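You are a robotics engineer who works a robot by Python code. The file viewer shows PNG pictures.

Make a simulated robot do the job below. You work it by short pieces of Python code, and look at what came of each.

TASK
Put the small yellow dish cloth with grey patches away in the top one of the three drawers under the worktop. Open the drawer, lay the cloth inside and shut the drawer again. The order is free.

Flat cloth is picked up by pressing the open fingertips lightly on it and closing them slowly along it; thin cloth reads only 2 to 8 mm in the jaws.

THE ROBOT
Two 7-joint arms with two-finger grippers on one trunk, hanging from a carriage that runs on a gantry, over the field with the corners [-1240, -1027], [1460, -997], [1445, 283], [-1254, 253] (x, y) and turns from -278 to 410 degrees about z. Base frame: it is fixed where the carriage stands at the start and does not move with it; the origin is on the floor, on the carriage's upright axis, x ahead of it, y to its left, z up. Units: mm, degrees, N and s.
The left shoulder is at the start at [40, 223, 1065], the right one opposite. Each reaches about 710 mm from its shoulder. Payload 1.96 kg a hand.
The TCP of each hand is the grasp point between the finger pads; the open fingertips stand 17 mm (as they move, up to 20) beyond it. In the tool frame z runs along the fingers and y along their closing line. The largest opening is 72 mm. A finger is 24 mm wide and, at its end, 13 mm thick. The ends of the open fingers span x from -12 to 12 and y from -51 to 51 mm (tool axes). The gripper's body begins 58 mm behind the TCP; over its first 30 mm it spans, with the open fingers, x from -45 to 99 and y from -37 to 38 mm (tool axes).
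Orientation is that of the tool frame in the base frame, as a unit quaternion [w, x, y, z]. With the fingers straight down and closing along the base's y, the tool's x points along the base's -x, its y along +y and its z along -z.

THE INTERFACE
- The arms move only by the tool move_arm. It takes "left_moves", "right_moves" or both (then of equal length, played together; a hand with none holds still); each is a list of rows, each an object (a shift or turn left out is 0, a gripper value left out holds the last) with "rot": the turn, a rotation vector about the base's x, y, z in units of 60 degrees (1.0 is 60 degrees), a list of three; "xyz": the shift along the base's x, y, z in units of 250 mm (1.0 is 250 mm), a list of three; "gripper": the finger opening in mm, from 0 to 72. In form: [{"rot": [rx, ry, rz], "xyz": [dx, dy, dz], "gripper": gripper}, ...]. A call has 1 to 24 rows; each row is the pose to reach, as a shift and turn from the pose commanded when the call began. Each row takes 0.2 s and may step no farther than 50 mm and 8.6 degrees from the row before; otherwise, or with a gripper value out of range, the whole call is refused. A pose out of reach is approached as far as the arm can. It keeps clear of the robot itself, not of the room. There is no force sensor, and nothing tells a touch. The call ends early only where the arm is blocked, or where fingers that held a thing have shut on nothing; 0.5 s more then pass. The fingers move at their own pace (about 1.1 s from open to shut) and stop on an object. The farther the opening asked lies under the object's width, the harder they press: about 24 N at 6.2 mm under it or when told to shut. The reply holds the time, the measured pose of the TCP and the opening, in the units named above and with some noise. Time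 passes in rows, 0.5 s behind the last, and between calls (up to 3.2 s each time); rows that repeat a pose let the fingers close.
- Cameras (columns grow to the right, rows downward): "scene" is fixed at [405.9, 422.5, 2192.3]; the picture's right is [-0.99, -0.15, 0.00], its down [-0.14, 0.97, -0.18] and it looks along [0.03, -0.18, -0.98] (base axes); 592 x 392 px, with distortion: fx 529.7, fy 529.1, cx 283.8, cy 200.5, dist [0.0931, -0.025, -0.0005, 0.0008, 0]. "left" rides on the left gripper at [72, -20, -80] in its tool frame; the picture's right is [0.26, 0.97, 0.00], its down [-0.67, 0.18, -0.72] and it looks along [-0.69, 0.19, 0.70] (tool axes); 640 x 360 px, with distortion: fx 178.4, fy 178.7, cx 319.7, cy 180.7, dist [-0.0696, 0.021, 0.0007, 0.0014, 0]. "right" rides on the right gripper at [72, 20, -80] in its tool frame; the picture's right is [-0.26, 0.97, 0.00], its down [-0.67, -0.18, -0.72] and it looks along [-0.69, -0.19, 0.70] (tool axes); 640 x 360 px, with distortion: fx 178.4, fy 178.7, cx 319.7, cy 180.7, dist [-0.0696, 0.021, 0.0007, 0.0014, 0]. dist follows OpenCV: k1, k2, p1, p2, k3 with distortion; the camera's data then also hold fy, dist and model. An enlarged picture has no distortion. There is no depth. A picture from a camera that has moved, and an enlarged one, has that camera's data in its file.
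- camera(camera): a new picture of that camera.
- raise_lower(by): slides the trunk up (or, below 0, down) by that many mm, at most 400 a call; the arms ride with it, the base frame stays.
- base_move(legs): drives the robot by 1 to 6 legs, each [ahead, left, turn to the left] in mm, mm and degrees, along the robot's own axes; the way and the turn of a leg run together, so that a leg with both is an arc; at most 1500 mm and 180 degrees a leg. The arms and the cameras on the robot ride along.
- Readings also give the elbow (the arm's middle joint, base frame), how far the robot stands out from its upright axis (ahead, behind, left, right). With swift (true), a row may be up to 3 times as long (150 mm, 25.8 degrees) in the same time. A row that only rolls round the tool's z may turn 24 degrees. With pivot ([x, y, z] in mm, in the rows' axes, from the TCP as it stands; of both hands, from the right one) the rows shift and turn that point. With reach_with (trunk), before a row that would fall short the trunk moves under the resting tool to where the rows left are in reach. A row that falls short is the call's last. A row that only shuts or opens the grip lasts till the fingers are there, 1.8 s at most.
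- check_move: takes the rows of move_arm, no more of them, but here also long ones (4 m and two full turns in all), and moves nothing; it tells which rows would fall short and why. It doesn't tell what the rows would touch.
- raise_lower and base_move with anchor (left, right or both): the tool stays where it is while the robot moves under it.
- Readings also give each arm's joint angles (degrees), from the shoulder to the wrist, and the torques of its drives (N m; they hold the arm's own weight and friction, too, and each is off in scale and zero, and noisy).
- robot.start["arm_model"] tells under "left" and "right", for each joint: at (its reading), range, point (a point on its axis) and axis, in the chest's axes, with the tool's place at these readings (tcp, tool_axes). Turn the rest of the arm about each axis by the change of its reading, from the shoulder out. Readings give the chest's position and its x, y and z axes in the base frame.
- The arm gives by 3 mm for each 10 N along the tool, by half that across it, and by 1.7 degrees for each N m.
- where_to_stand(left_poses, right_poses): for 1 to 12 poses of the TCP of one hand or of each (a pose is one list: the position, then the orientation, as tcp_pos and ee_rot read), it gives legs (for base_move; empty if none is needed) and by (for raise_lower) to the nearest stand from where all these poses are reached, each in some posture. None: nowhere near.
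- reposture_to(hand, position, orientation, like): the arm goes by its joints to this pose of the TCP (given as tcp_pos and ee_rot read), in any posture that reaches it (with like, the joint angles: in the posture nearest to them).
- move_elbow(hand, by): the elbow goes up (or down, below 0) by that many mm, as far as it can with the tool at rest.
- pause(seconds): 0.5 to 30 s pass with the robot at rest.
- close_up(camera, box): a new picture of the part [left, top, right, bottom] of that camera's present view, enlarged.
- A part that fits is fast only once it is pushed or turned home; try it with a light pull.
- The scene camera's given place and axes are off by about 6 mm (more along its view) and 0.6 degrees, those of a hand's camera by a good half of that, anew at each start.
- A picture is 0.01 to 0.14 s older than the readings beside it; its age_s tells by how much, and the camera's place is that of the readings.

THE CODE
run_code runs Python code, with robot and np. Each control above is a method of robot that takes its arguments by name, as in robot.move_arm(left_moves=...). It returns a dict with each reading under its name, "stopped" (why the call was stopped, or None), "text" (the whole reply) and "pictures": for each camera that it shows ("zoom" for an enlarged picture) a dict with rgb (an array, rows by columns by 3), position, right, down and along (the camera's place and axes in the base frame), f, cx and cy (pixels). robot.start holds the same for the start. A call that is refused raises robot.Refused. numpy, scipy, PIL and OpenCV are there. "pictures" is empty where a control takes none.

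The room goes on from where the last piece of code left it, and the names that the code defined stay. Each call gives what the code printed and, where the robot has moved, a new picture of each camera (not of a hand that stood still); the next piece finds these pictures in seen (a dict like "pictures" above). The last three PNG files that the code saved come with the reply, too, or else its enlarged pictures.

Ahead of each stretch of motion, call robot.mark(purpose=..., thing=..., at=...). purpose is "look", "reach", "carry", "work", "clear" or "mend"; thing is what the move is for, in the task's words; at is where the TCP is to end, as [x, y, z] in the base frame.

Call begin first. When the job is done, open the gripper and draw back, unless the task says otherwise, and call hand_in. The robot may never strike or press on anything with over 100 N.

Request:
begin()

```text
The code runs in /workdir/runs/start0.
time: 0.0
left_tcp_pos: [280.8, 317.9, 1007.9]
left_ee_rot: [-0.001, 0.0, 1.0, -0.001]
left_finger_gap: 72.2
left_joint angles: [169.6, -16.9, -40.7, 127.4, -32.2, -51.0, -13.6]
left_joint torques: [7.96, -1.06, -0.54, -6.07, 0.13, -0.05, 0.01]
left_elbow: [109.2, 164.4, 1310.8]
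right_tcp_pos: [309.6, 35.9, 1066.3]
right_ee_rot: [0.0, 0.0, 1.0, 0.001]
right_finger_gap: 72.0
right_joint angles: [157.4, -8.2, 60.2, 87.7, 45.0, -67.7, 16.5]
right_joint torques: [7.42, 6.07, 2.41, -4.85, 0.0, -0.03, 0.02]
right_elbow: [151.0, -164.5, 1293.9]
trunk travel left (down, up): [-388.0, 452.0]
robot x, y, heading: [-0.2, 0.2, -0.1]
stands out: [354.0, 94.0, 370.0, 280.0]
chest position: [-0.1, 0.4, 1065.6]
chest axes: [[1.0, 0.0, 0.0], [0.0, 1.0, 0.0], [0.0, 0.0, 1.0]]
at 0 s; pictures: scene, right, left
```

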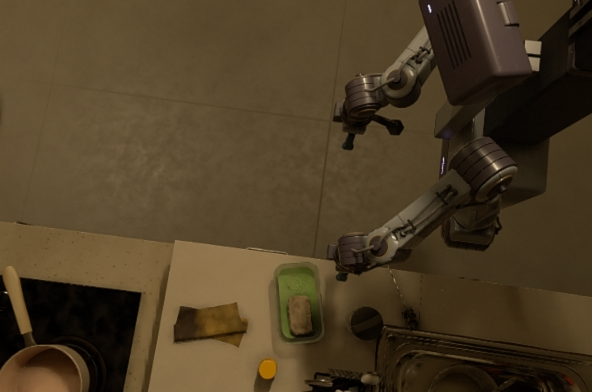

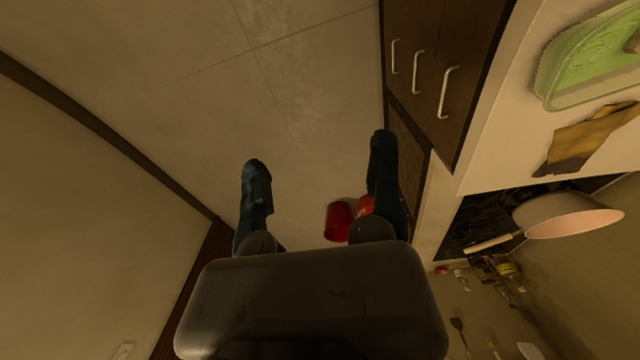

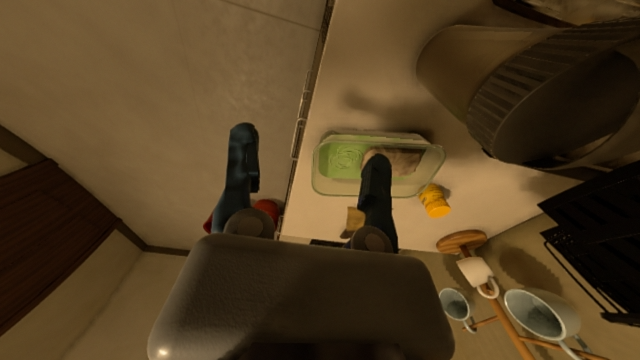

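```python
s=robot.start
print(s.keys())
for k,v in s['pictures'].items():
    print(k,{a:b for a,b in v.items() if a!='rgb'})
print(s['arm_model'])
from PIL import Image
def save(p,name,g=0.7,scale=1):
    a=p['rgb'] if isinstance(p,dict) else p
    a=(255*(np.asarray(a)/255.)**g).astype(np.uint8)
    im=Image.fromarray(a)
    if scale!=1: im=im.resize((int(im.width*scale),int(im.height*scale)),Image.LANCZOS)
    im.save(name)
save(s['pictures']['scene'],'a.png',scale=2.5)
save(s['pictures']['right'],'b.png',scale=2.5)
save(s['pictures']['left'],'c.png',scale=2.5)
```

```text
dict_keys(['stopped', 'text', 'time', 'left_tcp_pos', 'left_ee_rot', 'left_finger_gap', 'left_joint angles', 'left_joint torques', 'left_elbow', 'right_tcp_pos', 'right_ee_rot', 'right_finger_gap', 'right_joint angles', 'right_joint torques', 'right_elbow', 'trunk travel left (down, up)', 'robot x, y, heading', 'stands out', 'chest position', 'chest axes', 'pictures', 'arm_model'])
scene {'position': array([ 405.9,  422.5, 2192.3]), 'right': array([-0.9892, -0.1468,  0.    ]), 'down': array([-0.1444,  0.9735, -0.1771]), 'along': array([ 0.026 , -0.1752, -0.9842]), 'f': 529.7, 'cx': 283.8, 'cy': 200.5, 'fy': 529.1, 'dist': array([ 0.0931, -0.025 , -0.0005,  0.0008,  0.    ]), 'model': 'radial', 'age_s': 0.028}
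right {'position': array([ 237.7,   54.4, 1146.8]), 'right': array([ 0.261 ,  0.9654, -0.0013]), 'down': array([ 0.6743, -0.1814,  0.7158]), 'along': array([ 0.6908, -0.1877, -0.6983]), 'f': 178.4, 'cx': 319.7, 'cy': 180.7, 'fy': 178.7, 'dist': array([-0.0696,  0.021 ,  0.0007,  0.0014,  0.    ]), 'model': 'radial', 'age_s': 0.032}
left {'position': array([ 209.4,  297.3, 1086.5]), 'right': array([-2.616e-01,  9.652e-01, -8.000e-04]), 'down': array([0.6741, 0.1833, 0.7155]), 'along': array([ 0.6909,  0.1866, -0.6986]), 'f': 178.4, 'cx': 319.7, 'cy': 180.7, 'fy': 178.7, 'dist': array([-0.0696,  0.021 ,  0.0007,  0.0014,  0.    ]), 'model': 'radial', 'age_s': 0.021}
{'left': {'at': [169.6, -16.92, -40.65, 127.43, -32.16, -51.01, -13.58], 'range': [[-66.0, 170.0], [-23.0, 147.0], [-147.0, 147.0], [2.0, 144.0], [-84.0, 84.0], [-115.0, 115.0], [-172.0, 172.0]], 'point': [[40.0, 157.9, 0.0], [40.0, 222.7, 0.0], [53.5, 199.9, 73.6], [106.7, 164.1, 246.6], [228.7, 305.3, 159.5], [281.1, 318.0, 115.9], [281.1, 318.0, 60.9]], 'axis': [[0.0, -1.0, 0.0], [-0.9836, 0.0, 0.1806], [-0.1727, 0.2911, -0.941], [-0.6009, 0.7258, 0.3348], [0.6115, 0.1477, 0.7773], [0.2347, -0.9721, 0.0], [-0.0001, 0.0, 1.0]], 'slides': [False, False, False, False, False, False, False], 'tcp': [281.1, 318.0, -57.1], 'tool_axes': [[-1.0, 0.0, -0.0001], [0.0, 1.0, 0.0], [0.0001, 0.0, -1.0]]}, 'right': {'at': [157.4, -8.21, 60.21, 87.73, 45.02, -67.68, 16.5], 'range': [[-66.0, 170.0], [-23.0, 147.0], [-147.0, 147.0], [2.0, 144.0], [-84.0, 84.0], [-115.0, 115.0], [-172.0, 172.0]], 'point': [[40.0, -157.9, 0.0], [40.0, -222.7, 0.0], [69.7, -211.5, 71.5], [150.5, -161.6, 229.7], [247.5, 17.7, 200.5], [309.0, 35.9, 174.1], [309.0, 35.9, 119.1]], 'axis': [[0.0, -1.0, 0.0], [0.9232, 0.0, -0.3843], [0.3803, 0.1429, 0.9138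], [-0.8285, 0.4917, 0.268], [-0.3638, -0.1088, -0.9251], [0.2845, -0.9587, 0.0009], [0.0004, -0.0008, -1.0]], 'slides': [False, False, False, False, False, False, False], 'tcp': [309.1, 35.8, 1.1], 'tool_axes': [[-1.0, -0.0004, -0.0004], [-0.0004, 1.0, -0.0008], [0.0004, -0.0008, -1.0]]}}
at 0 s; pictures: a.png, b.png, c.png
```

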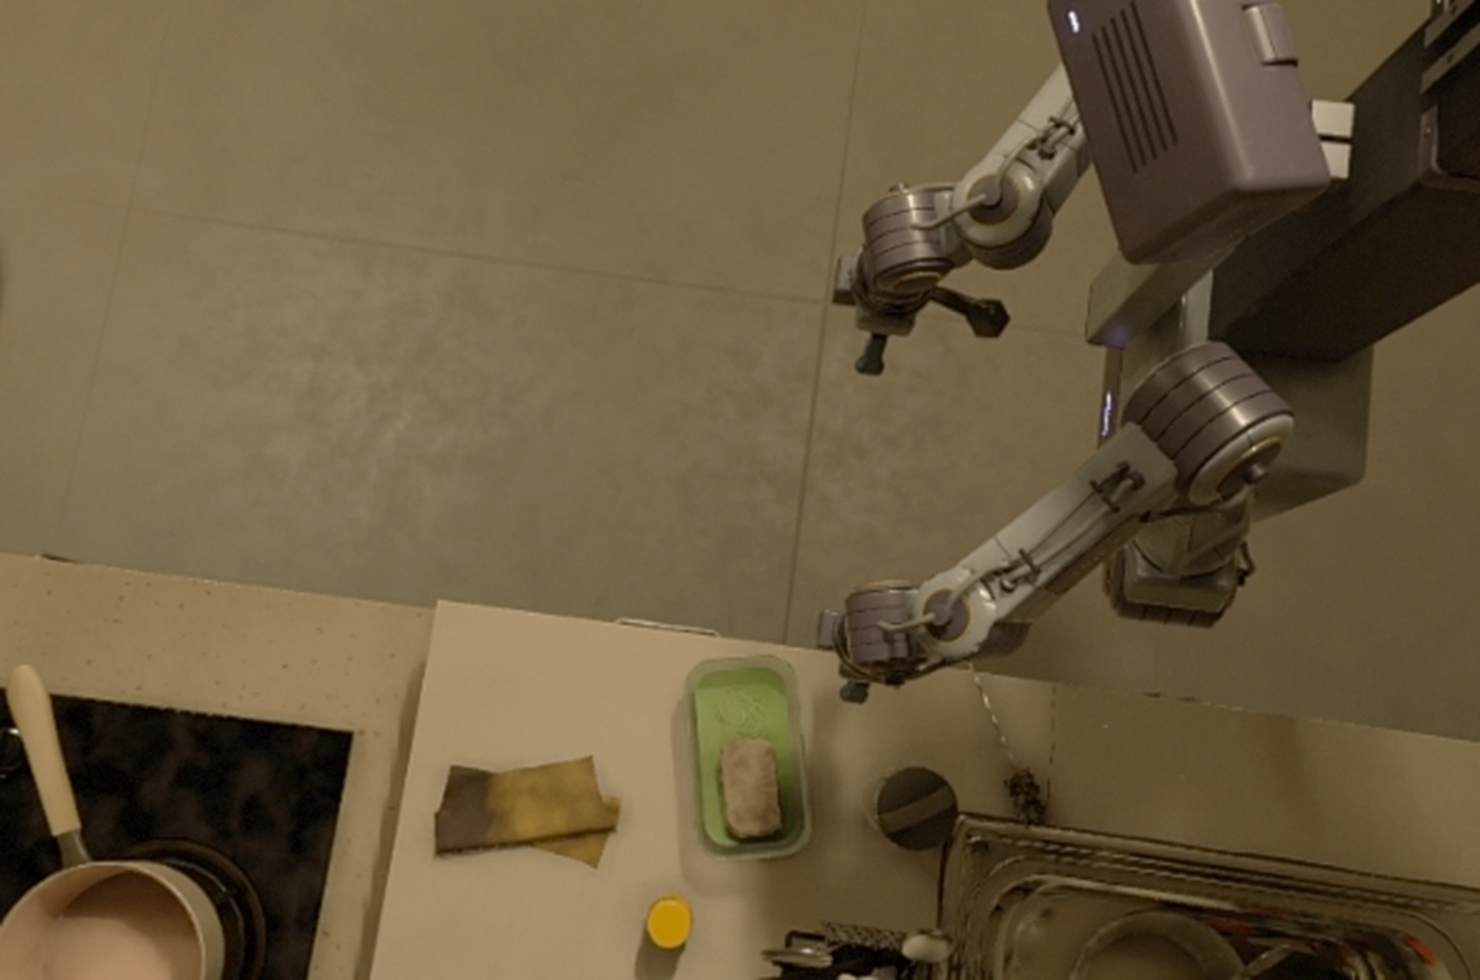

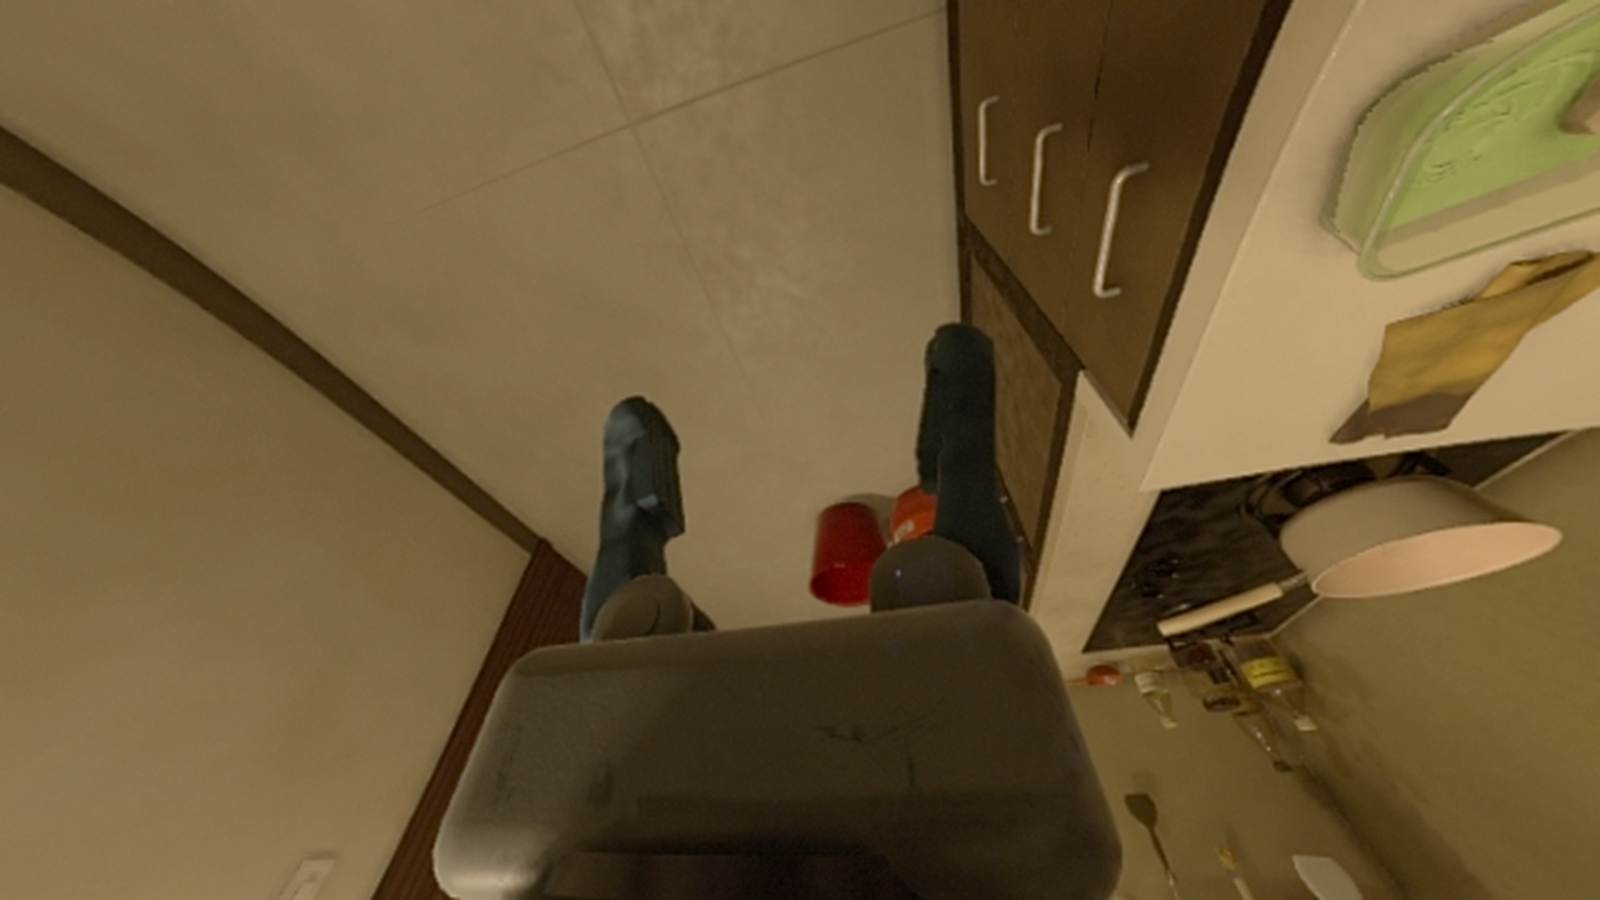

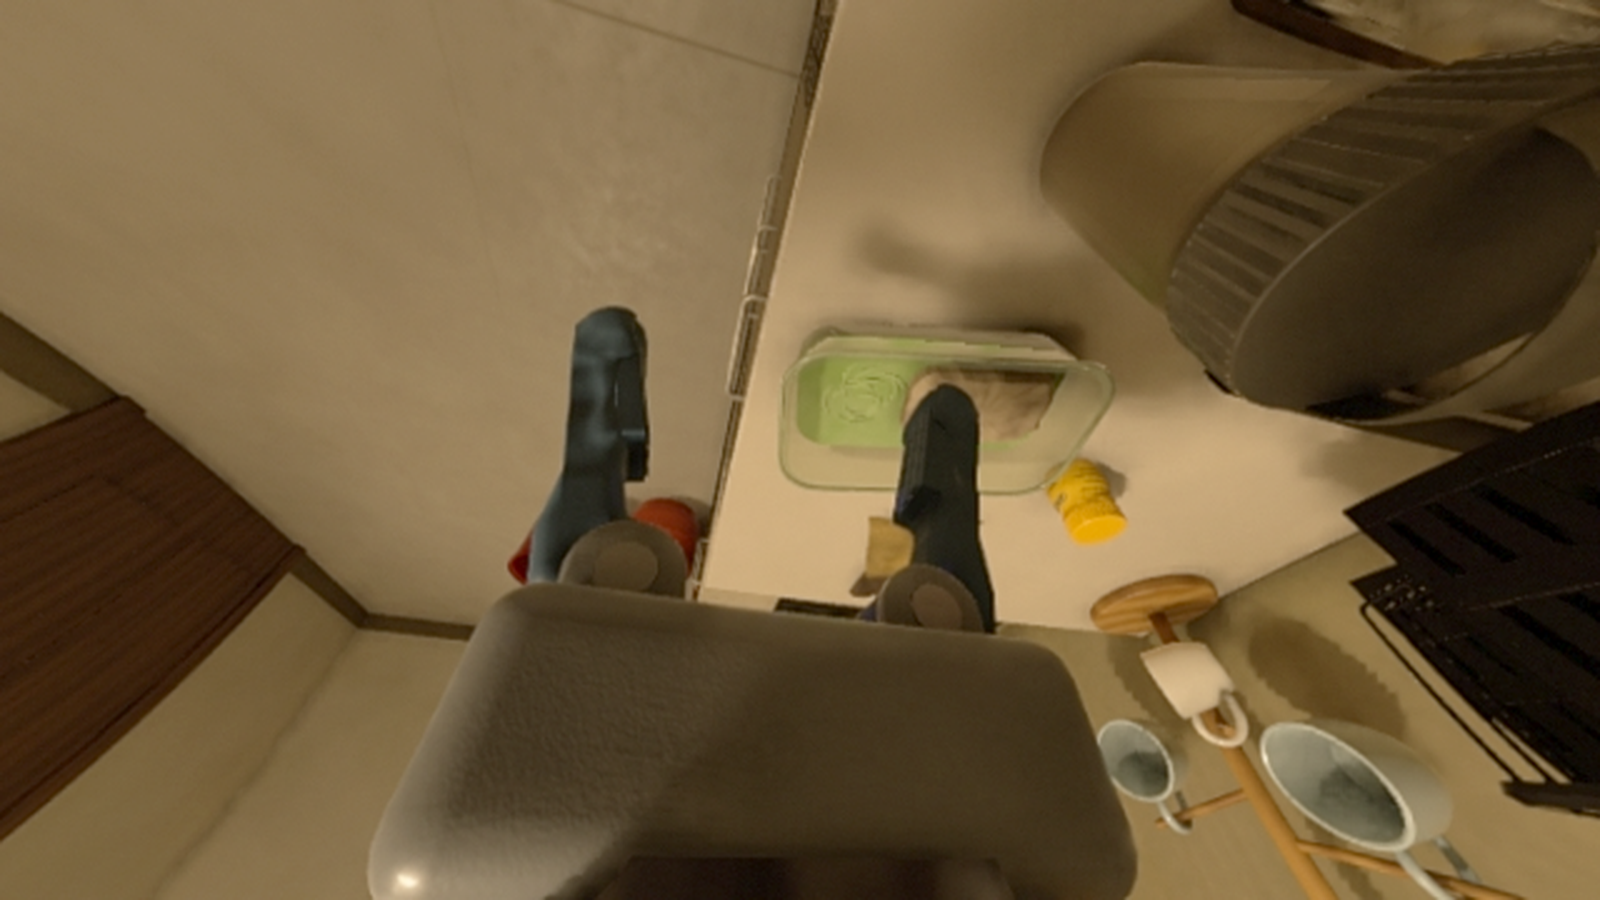

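```python
import cv2
def ray(p,u,v):
    if 'dist' in p and p.get('dist') is not None:
        K=np.array([[p['f'],0,p['cx']],[0,p.get('fy',p['f']),p['cy']],[0,0,1]])
        x,y=cv2.undistortPointsIter(np.array([[[u,v]]],float),K,np.array(p['dist']),None,None,(3,100,1e-9))[0,0]
    else:
        x=(u-p['cx'])/p['f'];y=(v-p['cy'])/p['f']
    d=x*np.array(p['right'])+y*np.array(p['down'])+np.array(p['along'])
    return np.array(p['position']),d/np.linalg.norm(d)
def tri(*rs):
    A=np.zeros((3,3));b=np.zeros(3)
    for o,d in rs:
        M=np.eye(3)-np.outer(d,d);A+=M;b+=M@o
    x=np.linalg.solve(A,b)
    return x.round(1),[round(float(np.linalg.norm(np.cross(x-o,d))),1) for o,d in rs]
def onpl(r,ax,val):
    o,d=r;return (o+d*(val-o[ax])/d[ax]).round(1)
def proj(p,X):
    X=np.array(X,float)-p['position']
    c=np.array([X@p['right'],X@p['down'],X@p['along']])
    K=np.array([[p['f'],0,p['cx']],[0,p.get('fy',p['f']),p['cy']],[0,0,1]])
    return cv2.projectPoints(c.reshape(1,3),np.zeros(3),np.zeros(3),K,np.array(p.get('dist',np.zeros(5))))[0].ravel()
Z={}
def zoom(name,cam,box,g=0.7):
    p=robot.close_up(camera=cam,box=box)['pictures']['zoom'];Z[name]=p
    save(p,name+'.png',g);print(name,p['rgb'].shape,p['f'],p['cx'],p['cy']);return p
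zoom('s1','scene',[160,230,330,360])
zoom('r1','right',[380,20,500,140])
zoom('r2','right',[450,80,640,220]);
```

```text
s1 (393, 592, 3) 1611.6 413.2 -89.6
r1 (358, 640, 3) 496.0 -29.3 472.6
r2 (358, 640, 3) 434.1 -232.4 258.1
at 0 s; pictures: s1.png, r1.png, r2.png
```

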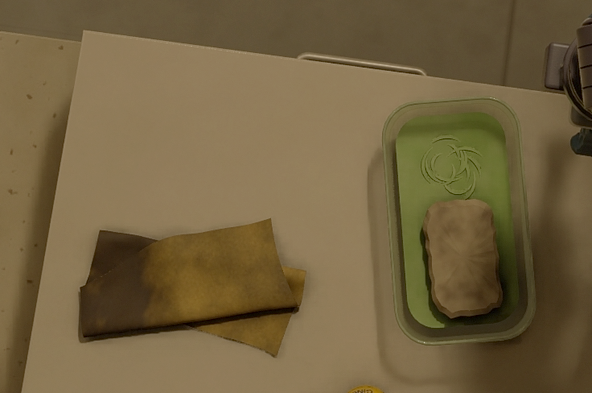

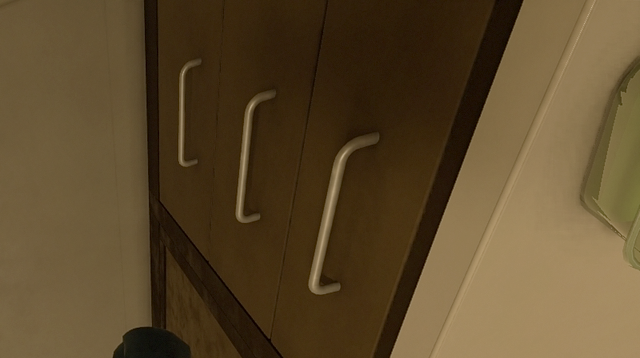

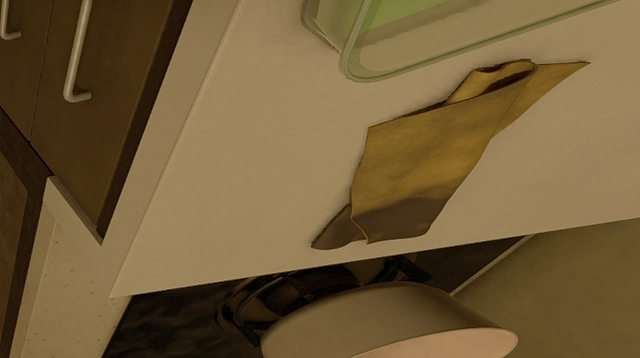

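```python
S,R1,R2=Z['s1'],Z['r1'],Z['r2']
print('worktop corner',tri(ray(S,83,31),ray(R2,111,297)))
print('cloth c1',tri(ray(S,100,230),ray(R2,311,246)))
print('cloth c2',tri(ray(S,271,218),ray(R2,368,127)))
print('cloth c3',tri(ray(S,276,357),ray(R2,590,62)))
print('cloth c4',tri(ray(S,83,336),ray(R2,425,233)))
print('cloth c5',tri(ray(S,306,270),ray(R2,475,69)))
print('handle far',tri(ray(S,303,56),ray(R1,315,287)))
print('handle near',tri(ray(S,421,70),ray(R1,343,152)))
zoom('l1','left',[260,55,340,175])
zoom('l2','left',[250,160,400,270])
zoom('s2','scene',[235,230,305,270]);
```

```text
worktop corner (array([701.1, 324.8, 839.7]), [0.4, 0.4])
cloth c1 (array([656.3, 484. , 845.3]), [0.3, 0.3])
cloth c2 (array([519.5, 453.8, 842.4]), [0.1, 0.1])
cloth c3 (array([497.3, 562.2, 845. ]), [0.1, 0.1])
cloth c4 (array([654.6, 567.6, 850.8]), [1.0, 1.0])
cloth c5 (array([483.7, 491. , 844.8]), [0.7, 0.7])
handle far (array([525.2, 308.1, 699.7]), [1.2, 1.2])
handle near (array([413.9, 305.3, 698.8]), [2.7, 2.7])
l1 (358, 640, 3) 511.6 379.4 374.5
l2 (358, 640, 3) 568.2 302.9 66.8
s2 (393, 592, 3) 4484.2 412.5 -223.0
at 0 s; pictures: l1.png, l2.png, s2.png
```

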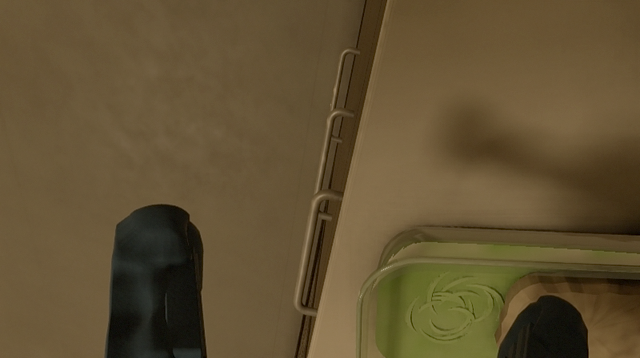

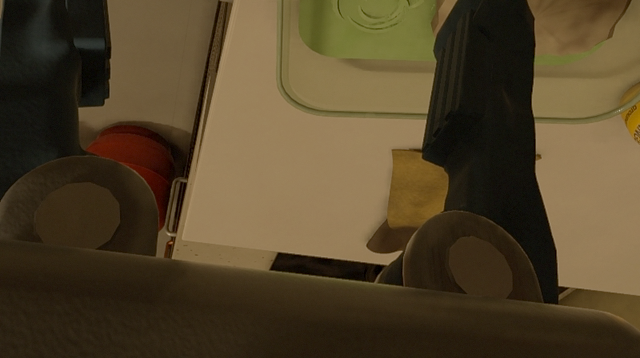

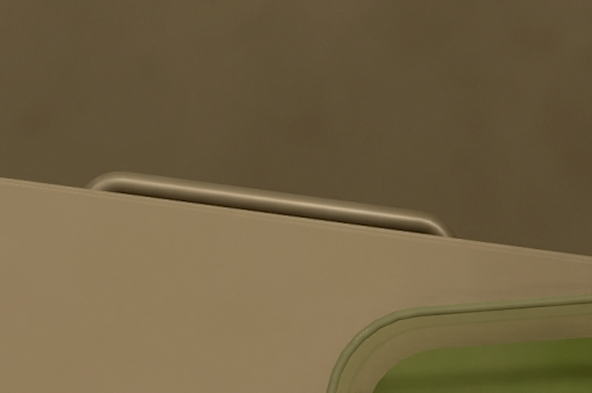

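```python
L1,L2=Z['l1'],Z['l2']
print('corner LR',tri(ray(L2,181,240),ray(R2,111,297)), tri(ray(L2,181,240),ray(S,83,31)))
print('cloth c2 LR',tri(ray(L2,392,150),ray(R2,368,127)), tri(ray(L2,392,150),ray(S,271,218)))
print('handle far LR',tri(ray(L1,299,305),ray(R1,315,287)))
print('handle near LR',tri(ray(L1,318,199),ray(R1,343,152)))
print('mid near LR',tri(ray(L1,333,116),ray(R1,253,101)))
print('mid far LR',tri(ray(L1,317,213),ray(R1,240,217)))
print('low near LR',tri(ray(L1,344,52),ray(R1,184,68)))
P=s['pictures']
for uv in [(83,31),(200,46),(300,60),(430,77),(560,94)]: print('edge',onpl(ray(S,*uv),2,840))
for uv in [(1480/2.5,741/2.5),(1056/2.5,683/2.5),(370/2.5,980/2.5)]: print('edge',onpl(ray(P['scene'],*uv),2,840))
for uv in [(111,297),(239,0)]: print('edgeR',onpl(ray(R2,*uv),2,840))
for uv in [(433,352),(593,0)]: print('edgeR1',onpl(ray(R1,*uv),2,840))
for uv in [(378,137),(339,287)]: print('handle feet',onpl(ray(R1,*uv),2,700))
for y in (335,340,345):
  print(y)
  for uv in [(327,0),(272,335),(490,0),(372,358),(522,0),(390,358)]: print(' front',uv,onpl(ray(R1,*uv),1,y))
  for uv in [(31,143),(97,232),(102,244)]: print(' front2',uv,onpl(ray(R2,*uv),1,y))
zoom('r3','right',[370,0,560,200],0.55)
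zoom('s3','scene',[300,230,470,392],0.6)
zoom('l3','left',[400,0,640,360],0.6);
```

```text
corner LR (array([684.1, 315.3, 848.8]), [1.6, 1.6]) (array([702.3, 320. , 837.4]), [4.4, 4.4])
cloth c2 LR (array([512.9, 445.2, 847.5]), [1.5, 1.5]) (array([521. , 451.7, 838.4]), [2.3, 2.3])
handle far LR (array([516.1, 302.5, 708.7]), [2.1, 2.1])
handle near LR (array([406.8, 300.6, 708.8]), [0.8, 0.8])
mid near LR (array([403.3, 300.6, 536. ]), [0.3, 0.3])
mid far LR (array([519.1, 304.1, 526.2]), [0.5, 0.5])
low near LR (array([402.9, 300.3, 306.1]), [0.6, 0.6])
edge [701.3 324.5 840. ]
edge [601.8 322.5 840. ]
edge [516.8 321.8 840. ]
edge [406.9 319.9 840. ]
edge [297.4 317.9 840. ]
edge [-337.   307.1  840. ]
edge [ 70.1 314.5 840. ]
edge [695.5 692.  840. ]
edgeR [700.3 324.8 840. ]
edgeR [394.  318.5 840. ]
edgeR1 [508.2 320.  840. ]
edgeR1 [321.1 320.  840. ]
handle feet [407.1 329.1 700. ]
handle feet [529.8 330.2 700. ]
335
 front (327, 0) [335.2 335.  575.7]
 front (272, 335) [651.5 335.  585.9]
 front (490, 0) [328.3 335.  757.5]
 front (372, 358) [567.3 335.  764.9]
 front (522, 0) [327.4 335.  780.4]
 front (390, 358) [554.  335.  784.8]
 front2 (31, 143) [659.3 335.  587.8]
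 front2 (97, 232) [666. 335. 772.]
 front2 (102, 244) [672.2 335.  786. ]
340
 front (327, 0) [336.9 340.  565.5]
 front (272, 335) [658.9 340.  575.9]
 front (490, 0) [329.9 340.  750.6]
 front (372, 358) [573.1 340.  758.1]
 front (522, 0) [329.  340.  773.9]
 front (390, 358) [559.7 340.  778.3]
 front2 (31, 143) [666.8 340.  577.8]
 front2 (97, 232) [673.6 340.  765.3]
 front2 (102, 244) [679.9 340.  779.5]
345
 front (327, 0) [338.7 345.  555.3]
 front (272, 335) [666.3 345.  565.9]
 front (490, 0) [331.5 345.  743.6]
 front (372, 358) [579.  345.  751.2]
 front (522, 0) [330.6 345.  767.3]
 front (390, 358) [565.3 345.  771.9]
 front2 (31, 143) [674.3 345.  567.9]
 front2 (97, 232) [681.3 345.  758.7]
 front2 (102, 244) [687.6 345.  773.1]
r3 (358, 640, 3) 302.7 62.8 324.3
s3 (393, 592, 3) 1296.8 51.1 -71.7
l3 (358, 640, 3) 168.2 278.3 180.3
at 0 s; pictures: r3.png, s3.png, l3.png
```

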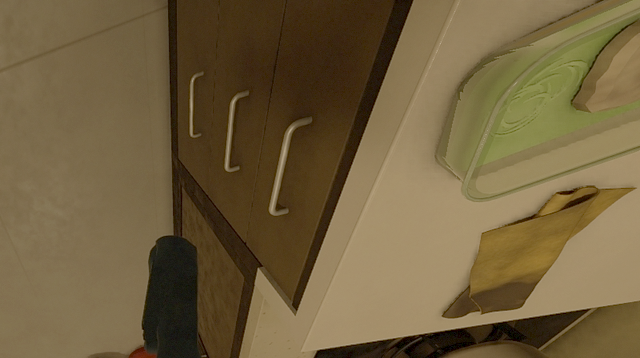

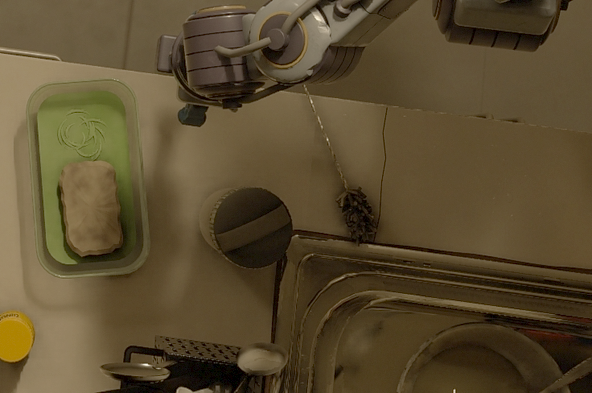

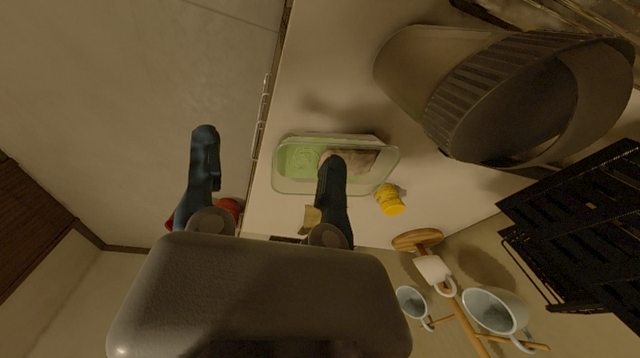

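```python
from scipy.spatial.transform import Rotation as Rot
def q2R(q): return Rot.from_quat([q[1],q[2],q[3],q[0]])
def R2q(R): 
    q=R.as_quat(); return [float(q[3]),float(q[0]),float(q[1]),float(q[2])]
D=q2R([0,0,1,0])
def Rx(a): return Rot.from_euler('x',a,degrees=True)
def Ry(a): return Rot.from_euler('y',a,degrees=True)
def Rz(a): return Rot.from_euler('z',a,degrees=True)
Rh=Rz(0.65)*Rx(72)*D
for yaw in (-78,102):
    Rc=Rz(yaw)*D
    r=robot.where_to_stand(left_poses=[[575,512,858]+R2q(Rc),[575,512,990]+R2q(Rc),[465,190,950]+R2q(Rc),[465,190,640]+R2q(Rc)],right_poses=[[465,303,703]+R2q(Rh),[468,20,703]+R2q(Rh)])
    print(r['text'])
print('jar top',tri(ray(Z['s3'],251,228),ray(Z['l3'],560,108)))
print('box rim',tri(ray(S,390,107),ray(R2,349,76)))
print('yellow',tri(ray(P['scene'],669/2.5,920/2.5),ray(P['left'],1100/2.5,528/2.5)))
zoom('s4','scene',[400,60,592,270],0.55);
```

```text
legs: [[225.0, 75.0, 0.0]]
by: -100.0
legs: [[225.0, 75.0, 0.0]]
by: -100.0
jar top (array([212.4, 454.7, 993.2]), [6.5, 6.5])
box rim (array([432.8, 353.7, 892.3]), [2.7, 2.7])
yellow (array([418.5, 591.2, 896. ]), [1.0, 1.0])
s4 (393, 592, 3) 998.1 22.1 262.0
at 0 s; pictures: scene, s4.png
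```

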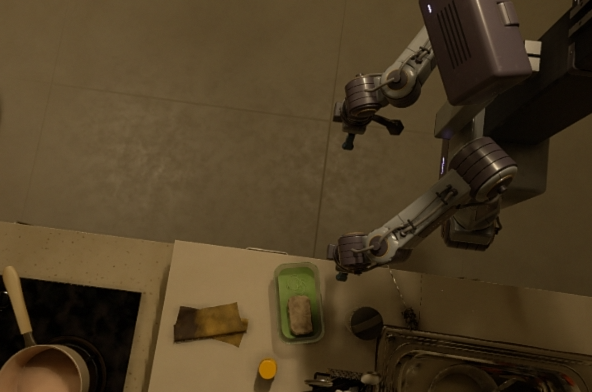

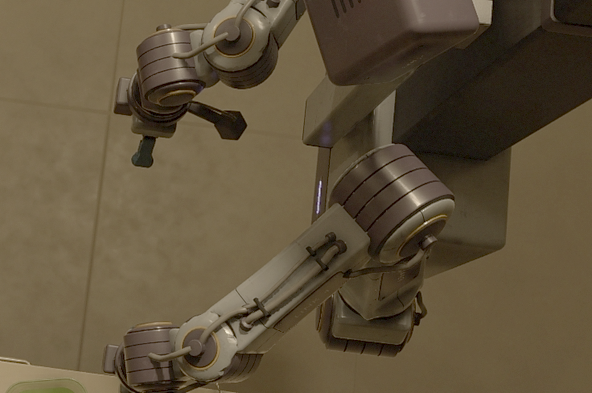

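```python
from scipy.optimize import least_squares
AM=s['arm_model']
def fk(h,q):
    m=AM[h];R=np.eye(3);t=np.zeros(3);pts=[]
    for i in range(7):
        p=np.array(m['point'][i]);a=np.array(m['axis'][i]);a=a/np.linalg.norm(a)
        pts.append(R@p+t)
        Ri=cv2.Rodrigues(a*np.radians(q[i]-m['at'][i]))[0]
        t=t+R@(p-Ri@p);R=R@Ri
    return R@np.array(m['tcp'])+t,R@np.array(m['tool_axes']).T,pts
def ik(h,p,R,q0,w=0.3):
    rg=np.array(AM[h]['range']);Rm=R.as_matrix()
    def f(q):
        a,b,_=fk(h,q)
        mg=np.minimum(q-rg[:,0],rg[:,1]-q)
        return np.r_[a-p,300*cv2.Rodrigues(b@Rm.T)[0].ravel(),w*5*np.exp(-mg/12),0.002*(q-q0)]
    r=least_squares(f,np.clip(q0,rg[:,0]+.1,rg[:,1]-.1),bounds=(rg[:,0],rg[:,1]),max_nfev=150)
    return r.x,np.linalg.norm(r.fun[:6]),np.minimum(r.x-rg[:,0],rg[:,1]-r.x).min()
def evalstand(b,hd=0,tilt=18,yaw=-78):
    b=np.array(b,float);Rb=Rz(hd)
    print('stand',b,hd)
    Rh=Rz(0.65)*Rx(90-tilt)*D;Rc=Rz(yaw)*D
    for h,ps in (('right',[([465,200,730],Rh),([465,303,703],Rh),([467,160,703],Rh),([468,20,703],Rh)]),('left',[([575,512,960],Rc),([575,512,858],Rc),([520,190,960],Rc),([500,190,640],Rc)])):
        q=np.array(s[h+'_joint angles'])
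        for p,R in ps:
            q,e,mg=ik(h,Rb.inv().apply(np.array(p)-b),Rb.inv()*R,q)
            print(' ',h,p,q.round(),'e %.1f mg %.0f'%(e,mg),'elbow',(Rb.apply(fk(h,q)[2][3])+b).round())
evalstand([200,40,1065]);evalstand([200,50,1000]);evalstand([170,50,1000],yaw=102);evalstand([200,40,1020],15)
```

```text
stand [ 200.   40. 1065.] 0
  right [465, 200, 730] [ 63.   7.  56.  88. -18.  -2. -27.] e 0.0 mg 30 elbow [ 466. -193.  932.]
  right [465, 303, 703] [ 40. -12.  86.  54.   9. -10. -51.] e 0.0 mg 11 elbow [ 399. -100.  874.]
  right [467, 160, 703] [ 42.  20.  85.  88.   8.  -9. -52.] e 0.0 mg 43 elbow [ 408. -245.  873.]
  right [468, 20, 703] [ 44.  45.  83. 100.   7. -22. -54.] e 0.0 mg 44 elbow [ 378. -348.  916.]
  left [575, 512, 960] [139.  12. -52.  84. -43. -53. -90.] e 0.0 mg 31 elbow [ 416.  337. 1244.]
  left [575, 512, 858] [128.  16. -44.  87. -33. -39. -96.] e 0.0 mg 39 elbow [ 446.  353. 1201.]
  left [520, 190, 960] [150.  25.  48. 123.  52. -39. -77.] e 0.0 mg 20 elbow [ 379.  352. 1269.]
  left [500, 190, 640] [ 95.   9.  28. 104.  29.   7. -80.] e 0.0 mg 32 elbow [ 501.  289. 1063.]
stand [ 200.   50. 1000.] 0
  right [465, 200, 730] [ 68.  15.  65. 103.  -7.   4. -27.] e 0.0 mg 38 elbow [ 476. -216.  893.]
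  right [465, 303, 703] [ 52.  -5.  81.  76.   6.   1. -37.] e 0.0 mg 18 elbow [ 439. -122.  838.]
  right [467, 160, 703] [ 51.  26.  83. 103.   8.  -1. -42.] e 0.0 mg 41 elbow [ 429. -262.  842.]
  right [468, 20, 703] [ 55.  53.  79. 114.   7. -17. -47.] e 0.0 mg 30 elbow [ 381. -366.  893.]
  left [575, 512, 960] [146.  11. -53.  79. -50. -63. -82.] e 0.0 mg 24 elbow [ 394.  343. 1200.]
  left [575, 512, 858] [135.  11. -50.  88. -41. -46. -91.] e 0.0 mg 34 elbow [ 430.  341. 1167.]
  left [520, 190, 960] [170. -23. -10. 111. -48. -56. -44.] e 21.4 mg 0 elbow [ 309.  175. 1233.]
  left [500, 190, 640] [115.  -9.  13. 116.   8.   1. -64.] e 0.0 mg 14 elbow [ 483.  223. 1085.]
stand [ 170.   50. 1000.] 0
  right [465, 200, 730] [ 73.  13.  61.  97. -11.  -1. -21.] e 0.0 mg 36 elbow [ 455. -206.  913.]
  right [465, 303, 703] [ 54.  -7.  82.  69.   7.  -5. -35.] e 0.0 mg 16 elbow [ 415. -115.  847.]
  right [467, 160, 703] [ 57.  24.  79.  98.   5.  -6. -38.] e 0.0 mg 46 elbow [ 416. -253.  860.]
  right [468, 20, 703] [ 68.  48.  64. 108.  -3. -21. -39.] e 0.0 mg 36 elbow [ 383. -351.  916.]
  left [575, 512, 960] [151.  19. -26.  75.   6. -70.  65.] e 0.0 mg 19 elbow [ 351.  368. 1199.]
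  left [575, 512, 858] [141.  22. -26.  83.  -2. -54.  70.] e 0.0 mg 29 elbow [ 378.  380. 1170.]
  left [520, 190, 960] [152.  20.  51. 107.  61. -51.  92.] e 0.0 mg 18 elbow [ 343.  340. 1216.]
  left [500, 190, 640] [105.  13.  36. 107.  38.  -1. 100.] e 0.0 mg 36 elbow [ 465.  313. 1044.]
stand [ 200.   40. 1020.] 15
  right [465, 200, 730] [ 70.  23.  53. 109. -25.  13. -28.] e 0.0 mg 35 elbow [ 538. -186.  920.]
  right [465, 303, 703] [ 57.   5.  70.  83. -12.   9. -29.] e 0.0 mg 28 elbow [ 503. -108.  869.]
  right [467, 160, 703] [ 61.  33.  58. 109. -22.   6. -37.] e 0.0 mg 35 elbow [ 517. -232.  896.]
  right [468, 20, 703] [ 68.  59.  43. 119. -26. -12. -46.] e 0.0 mg 25 elbow [ 479. -337.  945.]
  left [575, 512, 960] [132.  10. -30.  56. -51. -70. -72.] e 0.0 mg 33 elbow [ 362.  377. 1173.]
  left [575, 512, 858] [124.   6. -32.  67. -41. -53. -82.] e 0.0 mg 29 elbow [ 390.  365. 1143.]
  left [520, 190, 960] [151.   6.  50. 103.  45. -53. -86.] e 0.0 mg 19 elbow [ 315.  307. 1241.]
  left [500, 190, 640] [103.  -7.  32.  98.  29.  -6. -82.] e 0.0 mg 16 elbow [ 440.  286. 1056.]
at 0 s; pictures: none, as the robot has not moved
```

```python
st=s
def pose(h): return np.array(st[h+'_tcp_pos'],float),q2R(st[h+'_ee_rot'])
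def row(p0,R0,p,R,g=None):
    r={'xyz':((np.array(p,float)-p0)/250).tolist(),'rot':((R*R0.inv()).as_rotvec(degrees=True)/60).tolist()}
    if g is not None: r['gripper']=float(g)
    return r
def chk(h,wps,off=(0,0,0)):
    p0,R0=pose(h)
    print(robot.check_move(**{h+'_moves':[row(p0,R0,np.array(w[0])-off,w[1]) for w in wps]})['text'])
Rh=Rz(0.65)*Rx(75)*D;Rc=Rz(-78)*D
for off in ([190,45,0],[190,45,-50]):
    chk('right',[([465,200,730],Rh),([465,303,703],Rh),([468,20,703],Rh),([465,308,703],Rh)],np.array(off))
    chk('left',[([575,512,960],Rc),([575,512,855],Rc),([575,512,1010],Rc),([550,200,1000],Rc),([520,190,630],Rc)],np.array(off))
```

```text
every row is in reach
left hand would fall short: row 4 (row 4: the arm would meet the robot's body; short by 121.0 mm and 0.0 degrees; another posture of the arm reaches the last pose; with reach_with the robot looks for a place from which the rows are in reach)
every row is in reach
left hand would fall short: row 4, 5 (row 4: the arm would meet the robot's body; short by 7.0 mm and 0.0 degrees; another posture of the arm reaches the last pose; with reach_with the robot looks for a place from which the rows are in reach)
at 0 s; pictures: scene
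```

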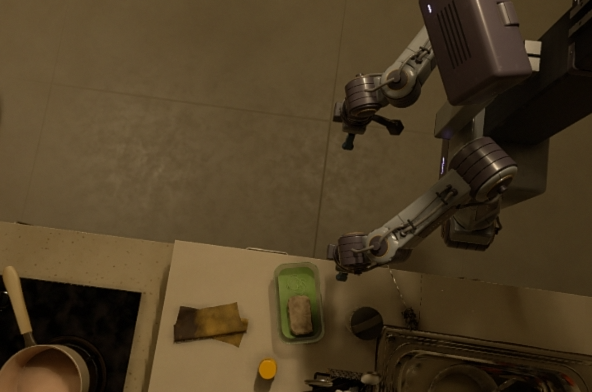

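```python
def chk2(L,Rr,off=(0,0,0)):
    a={}
    for h,wps in (('left',L),('right',Rr)):
        p0,R0=pose(h)
        a[h+'_moves']=[row(p0,R0,np.array(w[0])-off,w[1]) if w is not None else {'xyz':[0,0,0]} for w in wps]
    print(robot.check_move(**a)['text'])
for off in ([190,45,0],[170,45,0],[180,30,0]):
  for yaw in (-78,102):
    Rc=Rz(yaw)*D;print(off,yaw)
    chk2([None]*3+[([575,512,960],Rc),([575,512,855],Rc),([575,512,1010],Rc),([550,200,1000],Rc),([520,190,630],Rc)],[([465,200,730],Rh),([465,303,703],Rh)]+[([468,20,703],Rh)]*6,np.array(off))
```

```text
[190, 45, 0] -78
left hand would fall short: row 7 (row 7: the arm would meet the robot's body; short by 121.0 mm and 0.0 degrees; another posture of the arm reaches the last pose; with reach_with the robot looks for a place from which the rows are in reach)
[190, 45, 0] 102
every row is in reach
[170, 45, 0] -78
left hand would fall short: row 7 (row 7: the arm would meet the robot's body; short by 96.0 mm and 0.0 degrees; another posture of the arm reaches the last pose; with reach_with the robot looks for a place from which the rows are in reach)
[170, 45, 0] 102
every row is in reach
[180, 30, 0] -78
left hand would fall short: row 7 (row 7: the arm would meet the robot's body; short by 96.0 mm and 0.0 degrees; another posture of the arm reaches the last pose; with reach_with the robot looks for a place from which the rows are in reach)
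[180, 30, 0] 102
every row is in reach
at 0 s; pictures: scene
```

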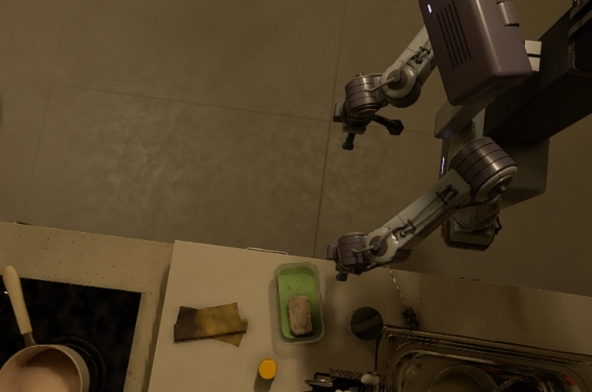

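```python
from scipy.interpolate import CubicSpline
from scipy.spatial.transform import Slerp
def show(r):
    global st
    st=r
    print('t',r['time'],'stopped',r['stopped'])
    for h in ('left','right'):
        print(h,r[h+'_tcp_pos'],r[h+'_ee_rot'],'gap',r[h+'_finger_gap'],'q',r[h+'_joint angles'],'tau',r[h+'_joint torques'],'elb',r[h+'_elbow'])
    print('chest',r['chest position'],r['robot x, y, heading'])
def bez(ps,t):
    ps=[np.array(p,float) for p in ps]
    while len(ps)>1: ps=[a*(1-t)+b*t for a,b in zip(ps[:-1],ps[1:])]
    return ps[0]
def ease(t,k=0.6): return (1-k)*t+k*(3*t*t-2*t**3)
def path(h,ctrl,R=None,n=10,g=None,k=0.6,rend=1.0):
    p0,R0=pose(h)
    if R is None: R=R0
    rv=(R*R0.inv()).as_rotvec()
    ts=np.linspace(0,1,201);pts=np.array([bez([p0]+list(ctrl),t) for t in ts])
    L=np.r_[0,np.cumsum(np.linalg.norm(np.diff(pts,axis=0),axis=1))]+1e-9*ts
    rows=[]
    for i in range(1,n+1):
        e=ease(i/n,k);p=bez([p0]+list(ctrl),np.interp(e*L[-1],L,ts))
        er=ease(min(1,i/n/rend),k)
        rows.append(row(p0,R0,p,Rot.from_rotvec(rv*er)*R0,g))
    return rows
robot.mark(purpose='reach',thing='handle of the top drawer',at=[465,303,704])
show(robot.base_move(legs=[[175,45,0]]))
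if st['stopped'] is None:
    rows=path('right',[[480,110,790],[466,240,721]],Rh,n=14,g=44)
    c=robot.check_move(right_moves=rows)['text'];print(c)
    if 'every row' in c: show(robot.move_arm(right_moves=rows))
```

```text
t 1.8 stopped None
left [457.1, 362.3, 1008.5] [-0.001, 0.0, 1.0, -0.001] gap 72.2 q [169.6, -16.9, -40.7, 127.4, -32.2, -51.0, -13.6] tau [8.03, -1.03, -0.47, -6.35, 0.05, -0.11, 0.0] elb [282.0, 211.4, 1311.4]
right [485.8, 81.2, 1065.7] [0.0, 0.0, 1.0, 0.001] gap 72.0 q [157.4, -8.2, 60.2, 87.7, 45.0, -67.7, 16.5] tau [7.31, 6.08, 2.37, -4.91, 0.0, -0.1, 0.0] elb [326.0, -118.4, 1293.6]
chest [175.5, 45.5, 1065.4] [173.4, 46.6, -0.1]
every row is in reach
t 5.2 stopped None
left [457.4, 362.1, 1008.3] [-0.001, 0.0, 1.0, -0.001] gap 72.2 q [169.6, -16.9, -40.7, 127.4, -32.2, -51.0, -13.6] tau [8.12, -0.52, -0.53, -6.15, 0.07, -0.07, 0.0] elb [281.8, 210.3, 1313.4]
right [464.1, 239.7, 721.5] [-0.002, -0.005, 0.794, 0.608] gap 44.0 q [62.9, -3.8, 49.6, 70.7, -26.3, -7.4, -17.1] tau [8.76, -3.99, 6.57, 1.25, -1.87, -0.21, 0.04] elb [440.2, -139.1, 929.7]
chest [175.8, 45.4, 1065.4] [176.0, 46.0, -0.0]
at 5 s; pictures: scene, right, left
```

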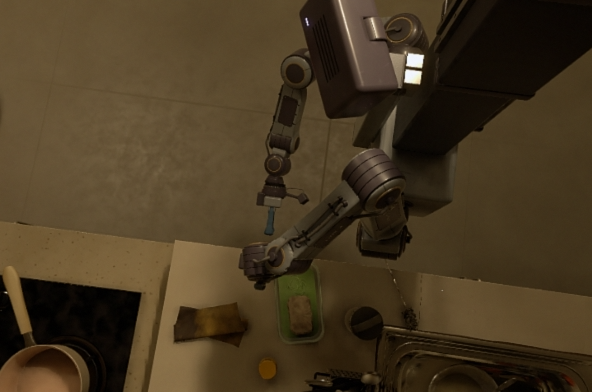

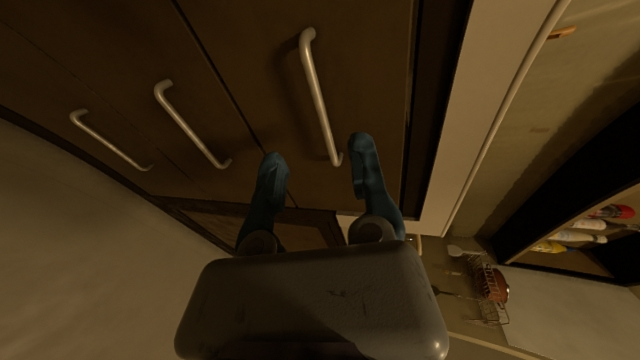

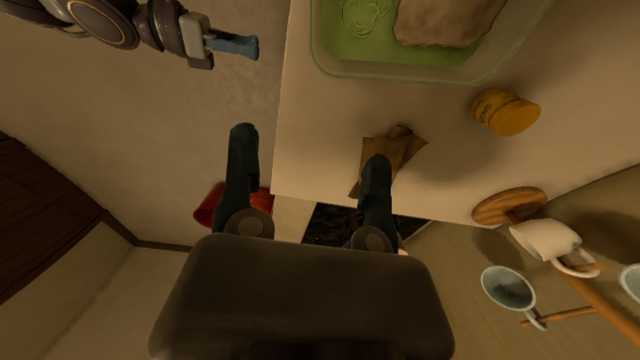

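```python
P1=dict(seen)
zoom('r4','right',[250,15,400,180],0.6)
zoom('l4','left',[260,100,440,210],0.6)
print(Z['r4']['position'],Z['l4']['position'])
```

```text
r4 (358, 640, 3) 366.6 309.2 359.7
l4 (358, 640, 3) 562.1 219.7 263.8
[393.5 165.2 762.6] [ 386.3  343.3 1086.9]
at 5 s; pictures: r4.png, l4.png
```

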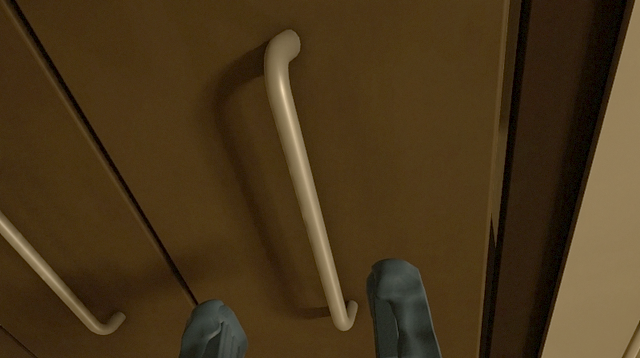

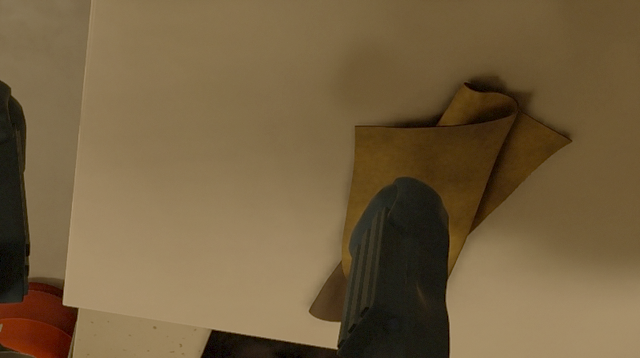

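```python
R4,L4=Z['r4'],Z['l4']
def plane(p,a,b):
    o,d1=ray(p,*a);_,d2=ray(p,*b);n=np.cross(d1,d2);n/=np.linalg.norm(n);return n,n@o
pl={'r4':plane(R4,(281,100),(336,300)),'r1':plane(R1,(338,170),(316,275)),'l1':plane(L1,(314,215),(300,295)),'s':plane(Z['s2'],(140,184),(400,219))}
import itertools
for a,b in itertools.combinations(pl,2):
    A=np.array([pl[a][0],pl[b][0],[1,0,0]]);d=np.cross(pl[a][0],pl[b][0])
    print(a,b,np.linalg.solve(A,[pl[a][1],pl[b][1],465]).round(1),(d/d[0]).round(3),np.linalg.norm(d).round(2))
print('feet',tri(ray(R4,289,42),ray(R1,377,137)),tri(ray(R4,352,306),ray(R1,338,287)))
print('bends',tri(ray(R4,276,62),ray(R1,343,152)),tri(ray(R4,343,324),ray(R1,315,287)))
for uv in [(20,0),(190,295),(507,0),(482,340),(521,0)]: print(uv,onpl(ray(R4,*uv),1,330))
print('corner',tri(ray(L4,63,305),ray(S,83,31)),tri(ray(L4,63,305),ray(R2,111,297)))
print('c2',tri(ray(L4,356,126),ray(S,271,218)),tri(ray(L4,356,126),ray(R2,368,127)),tri(ray(L4,356,126),ray(L2,392,150)))
print('c3',tri(ray(L4,572,140),ray(S,276,357)),tri(ray(L4,572,140),ray(R2,590,62)),tri(ray(L4,572,140),ray(L2,541,157)))
print('c5',tri(ray(L4,465,83),ray(S,306,270)),tri(ray(L4,465,83),ray(R2,475,69)))
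```

```text
r4 r1 [465.  300.6 710. ] [1.    0.017 0.005] 0.64
r4 l1 [465.  300.6 710. ] [1.    0.017 0.005] 0.93
r4 s [465.  306.2 707.8] [1.    0.014 0.007] 0.96
r1 l1 [465.  300.6 710.1] [1.    0.017 0.005] 0.49
r1 s [465.  305.6 700.9] [1.    0.015 0.01 ] 0.55
l1 s [465.  300.3 633.7] [1.    0.017 0.044] 0.08
feet (array([403.5, 322.9, 708.9]), [0.1, 0.1]) (array([522. , 324. , 709.7]), [1.3, 1.3])
bends (array([405.9, 299.2, 711.8]), [0.6, 0.6]) (array([517.1, 303.8, 709.4]), [1.0, 1.0])
(20, 0) [366.5 330.  602.8]
(190, 295) [510.4 330.  600.1]
(507, 0) [410.5 330.  776.6]
(482, 340) [553.3 330.  778.3]
(521, 0) [411.4 330.  780.4]
corner (array([702.2, 320.6, 835.7]), [3.6, 3.6]) (array([688.5, 318.1, 847.3]), [0.5, 0.5])
c2 (array([520.8, 453.7, 831.6]), [0.4, 0.4]) (array([513. , 445.9, 848.4]), [0.8, 0.8]) (array([514.2, 446.8, 844.7]), [0.9, 0.9])
c3 (array([497.4, 563.3, 836.1]), [0.7, 0.7]) (array([489.5, 548.2, 853.5]), [0.4, 0.4]) (array([492.1, 553.1, 846.5]), [1.1, 1.1])
c5 (array([484.1, 491.6, 835.7]), [0.9, 0.9]) (array([478. , 483.1, 850.6]), [0.4, 0.4])
at 5 s; pictures: none, as the robot has not moved
```

```python
robot.mark(purpose='reach',thing='handle of the top drawer',at=[463,296,711])
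Rh=Rz(0.85)*Rx(76)*D
rows=path('right',[[463,296,711.1]],Rh,n=5,g=28)
rows.append(dict(rows[-1],gripper=0))
show(robot.move_arm(right_moves=rows))
zoom('r5','right',[230,60,410,240],0.6);
```

```text
t 7.6 stopped None
left [457.3, 362.7, 1008.3] [-0.001, 0.0, 1.0, -0.001] gap 72.2 q [169.6, -16.9, -40.7, 127.4, -32.2, -51.0, -13.6] tau [8.09, -1.14, -0.58, -6.07, 0.08, -0.07, -0.01] elb [281.8, 210.3, 1313.4]
right [463.9, 295.4, 712.7] [-0.005, -0.006, 0.787, 0.616] gap 7.7 q [54.9, -16.3, 51.8, 49.8, -23.8, -13.7, -14.5] tau [8.45, -4.32, 4.57, 0.67, -1.16, -0.06, 0.11] elb [403.0, -85.4, 913.4]
chest [175.7, 45.9, 1065.4] [176.0, 46.0, -0.0]
r5 (358, 640, 3) 342.3 320.0 241.9
at 8 s; pictures: scene, right, r5.png
```

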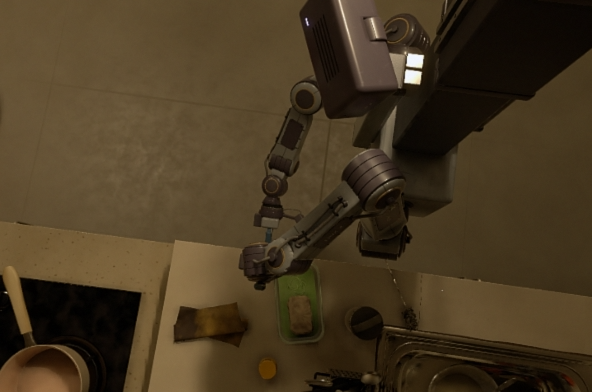

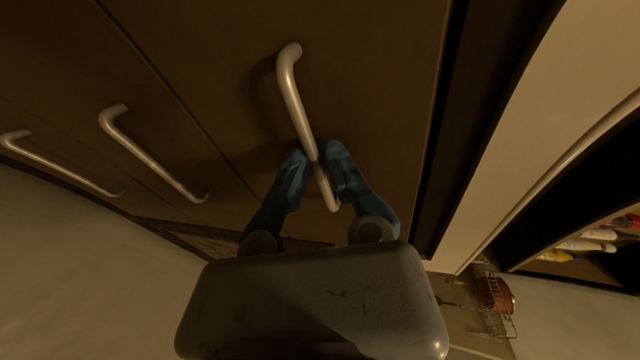

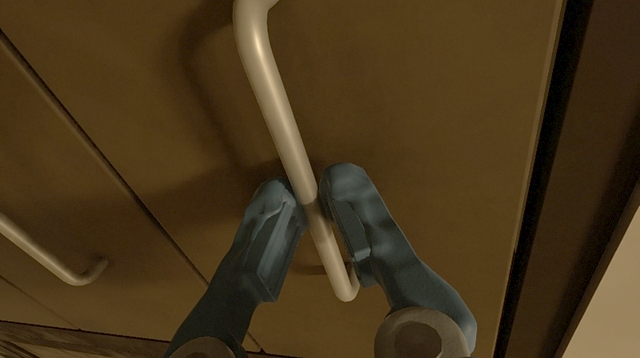

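```python
H0,RH0=pose('right')
out=np.array([np.sin(np.radians(0.85)),-np.cos(np.radians(0.85)),0])
tgt=H0+250*out
rows=path('right',[tgt],None,n=16,k=0.85)
c=robot.check_move(right_moves=rows)['text'];print(c)
if 'every row' in c:
    robot.mark(purpose='work',thing='top drawer',at=tgt.round(1).tolist())
    show(robot.move_arm(right_moves=rows))
```

```text
every row is in reach
t 11.2 stopped None
left [455.7, 363.8, 1008.5] [-0.001, 0.0, 1.0, -0.001] gap 72.2 q [169.6, -16.9, -40.7, 127.5, -32.1, -50.9, -13.6] tau [8.17, -1.67, -0.6, -6.06, 0.11, -0.08, 0.02] elb [281.8, 210.3, 1313.4]
right [467.0, 49.9, 713.5] [-0.005, -0.006, 0.786, 0.618] gap 7.7 q [69.6, 26.2, 36.4, 90.6, -39.2, -21.2, -26.8] tau [9.17, 2.11, 3.01, 0.38, -0.75, 0.11, 0.08] elb [435.6, -280.0, 962.2]
chest [175.2, 46.7, 1064.8] [176.0, 46.0, -0.0]
at 11 s; pictures: scene, right
```

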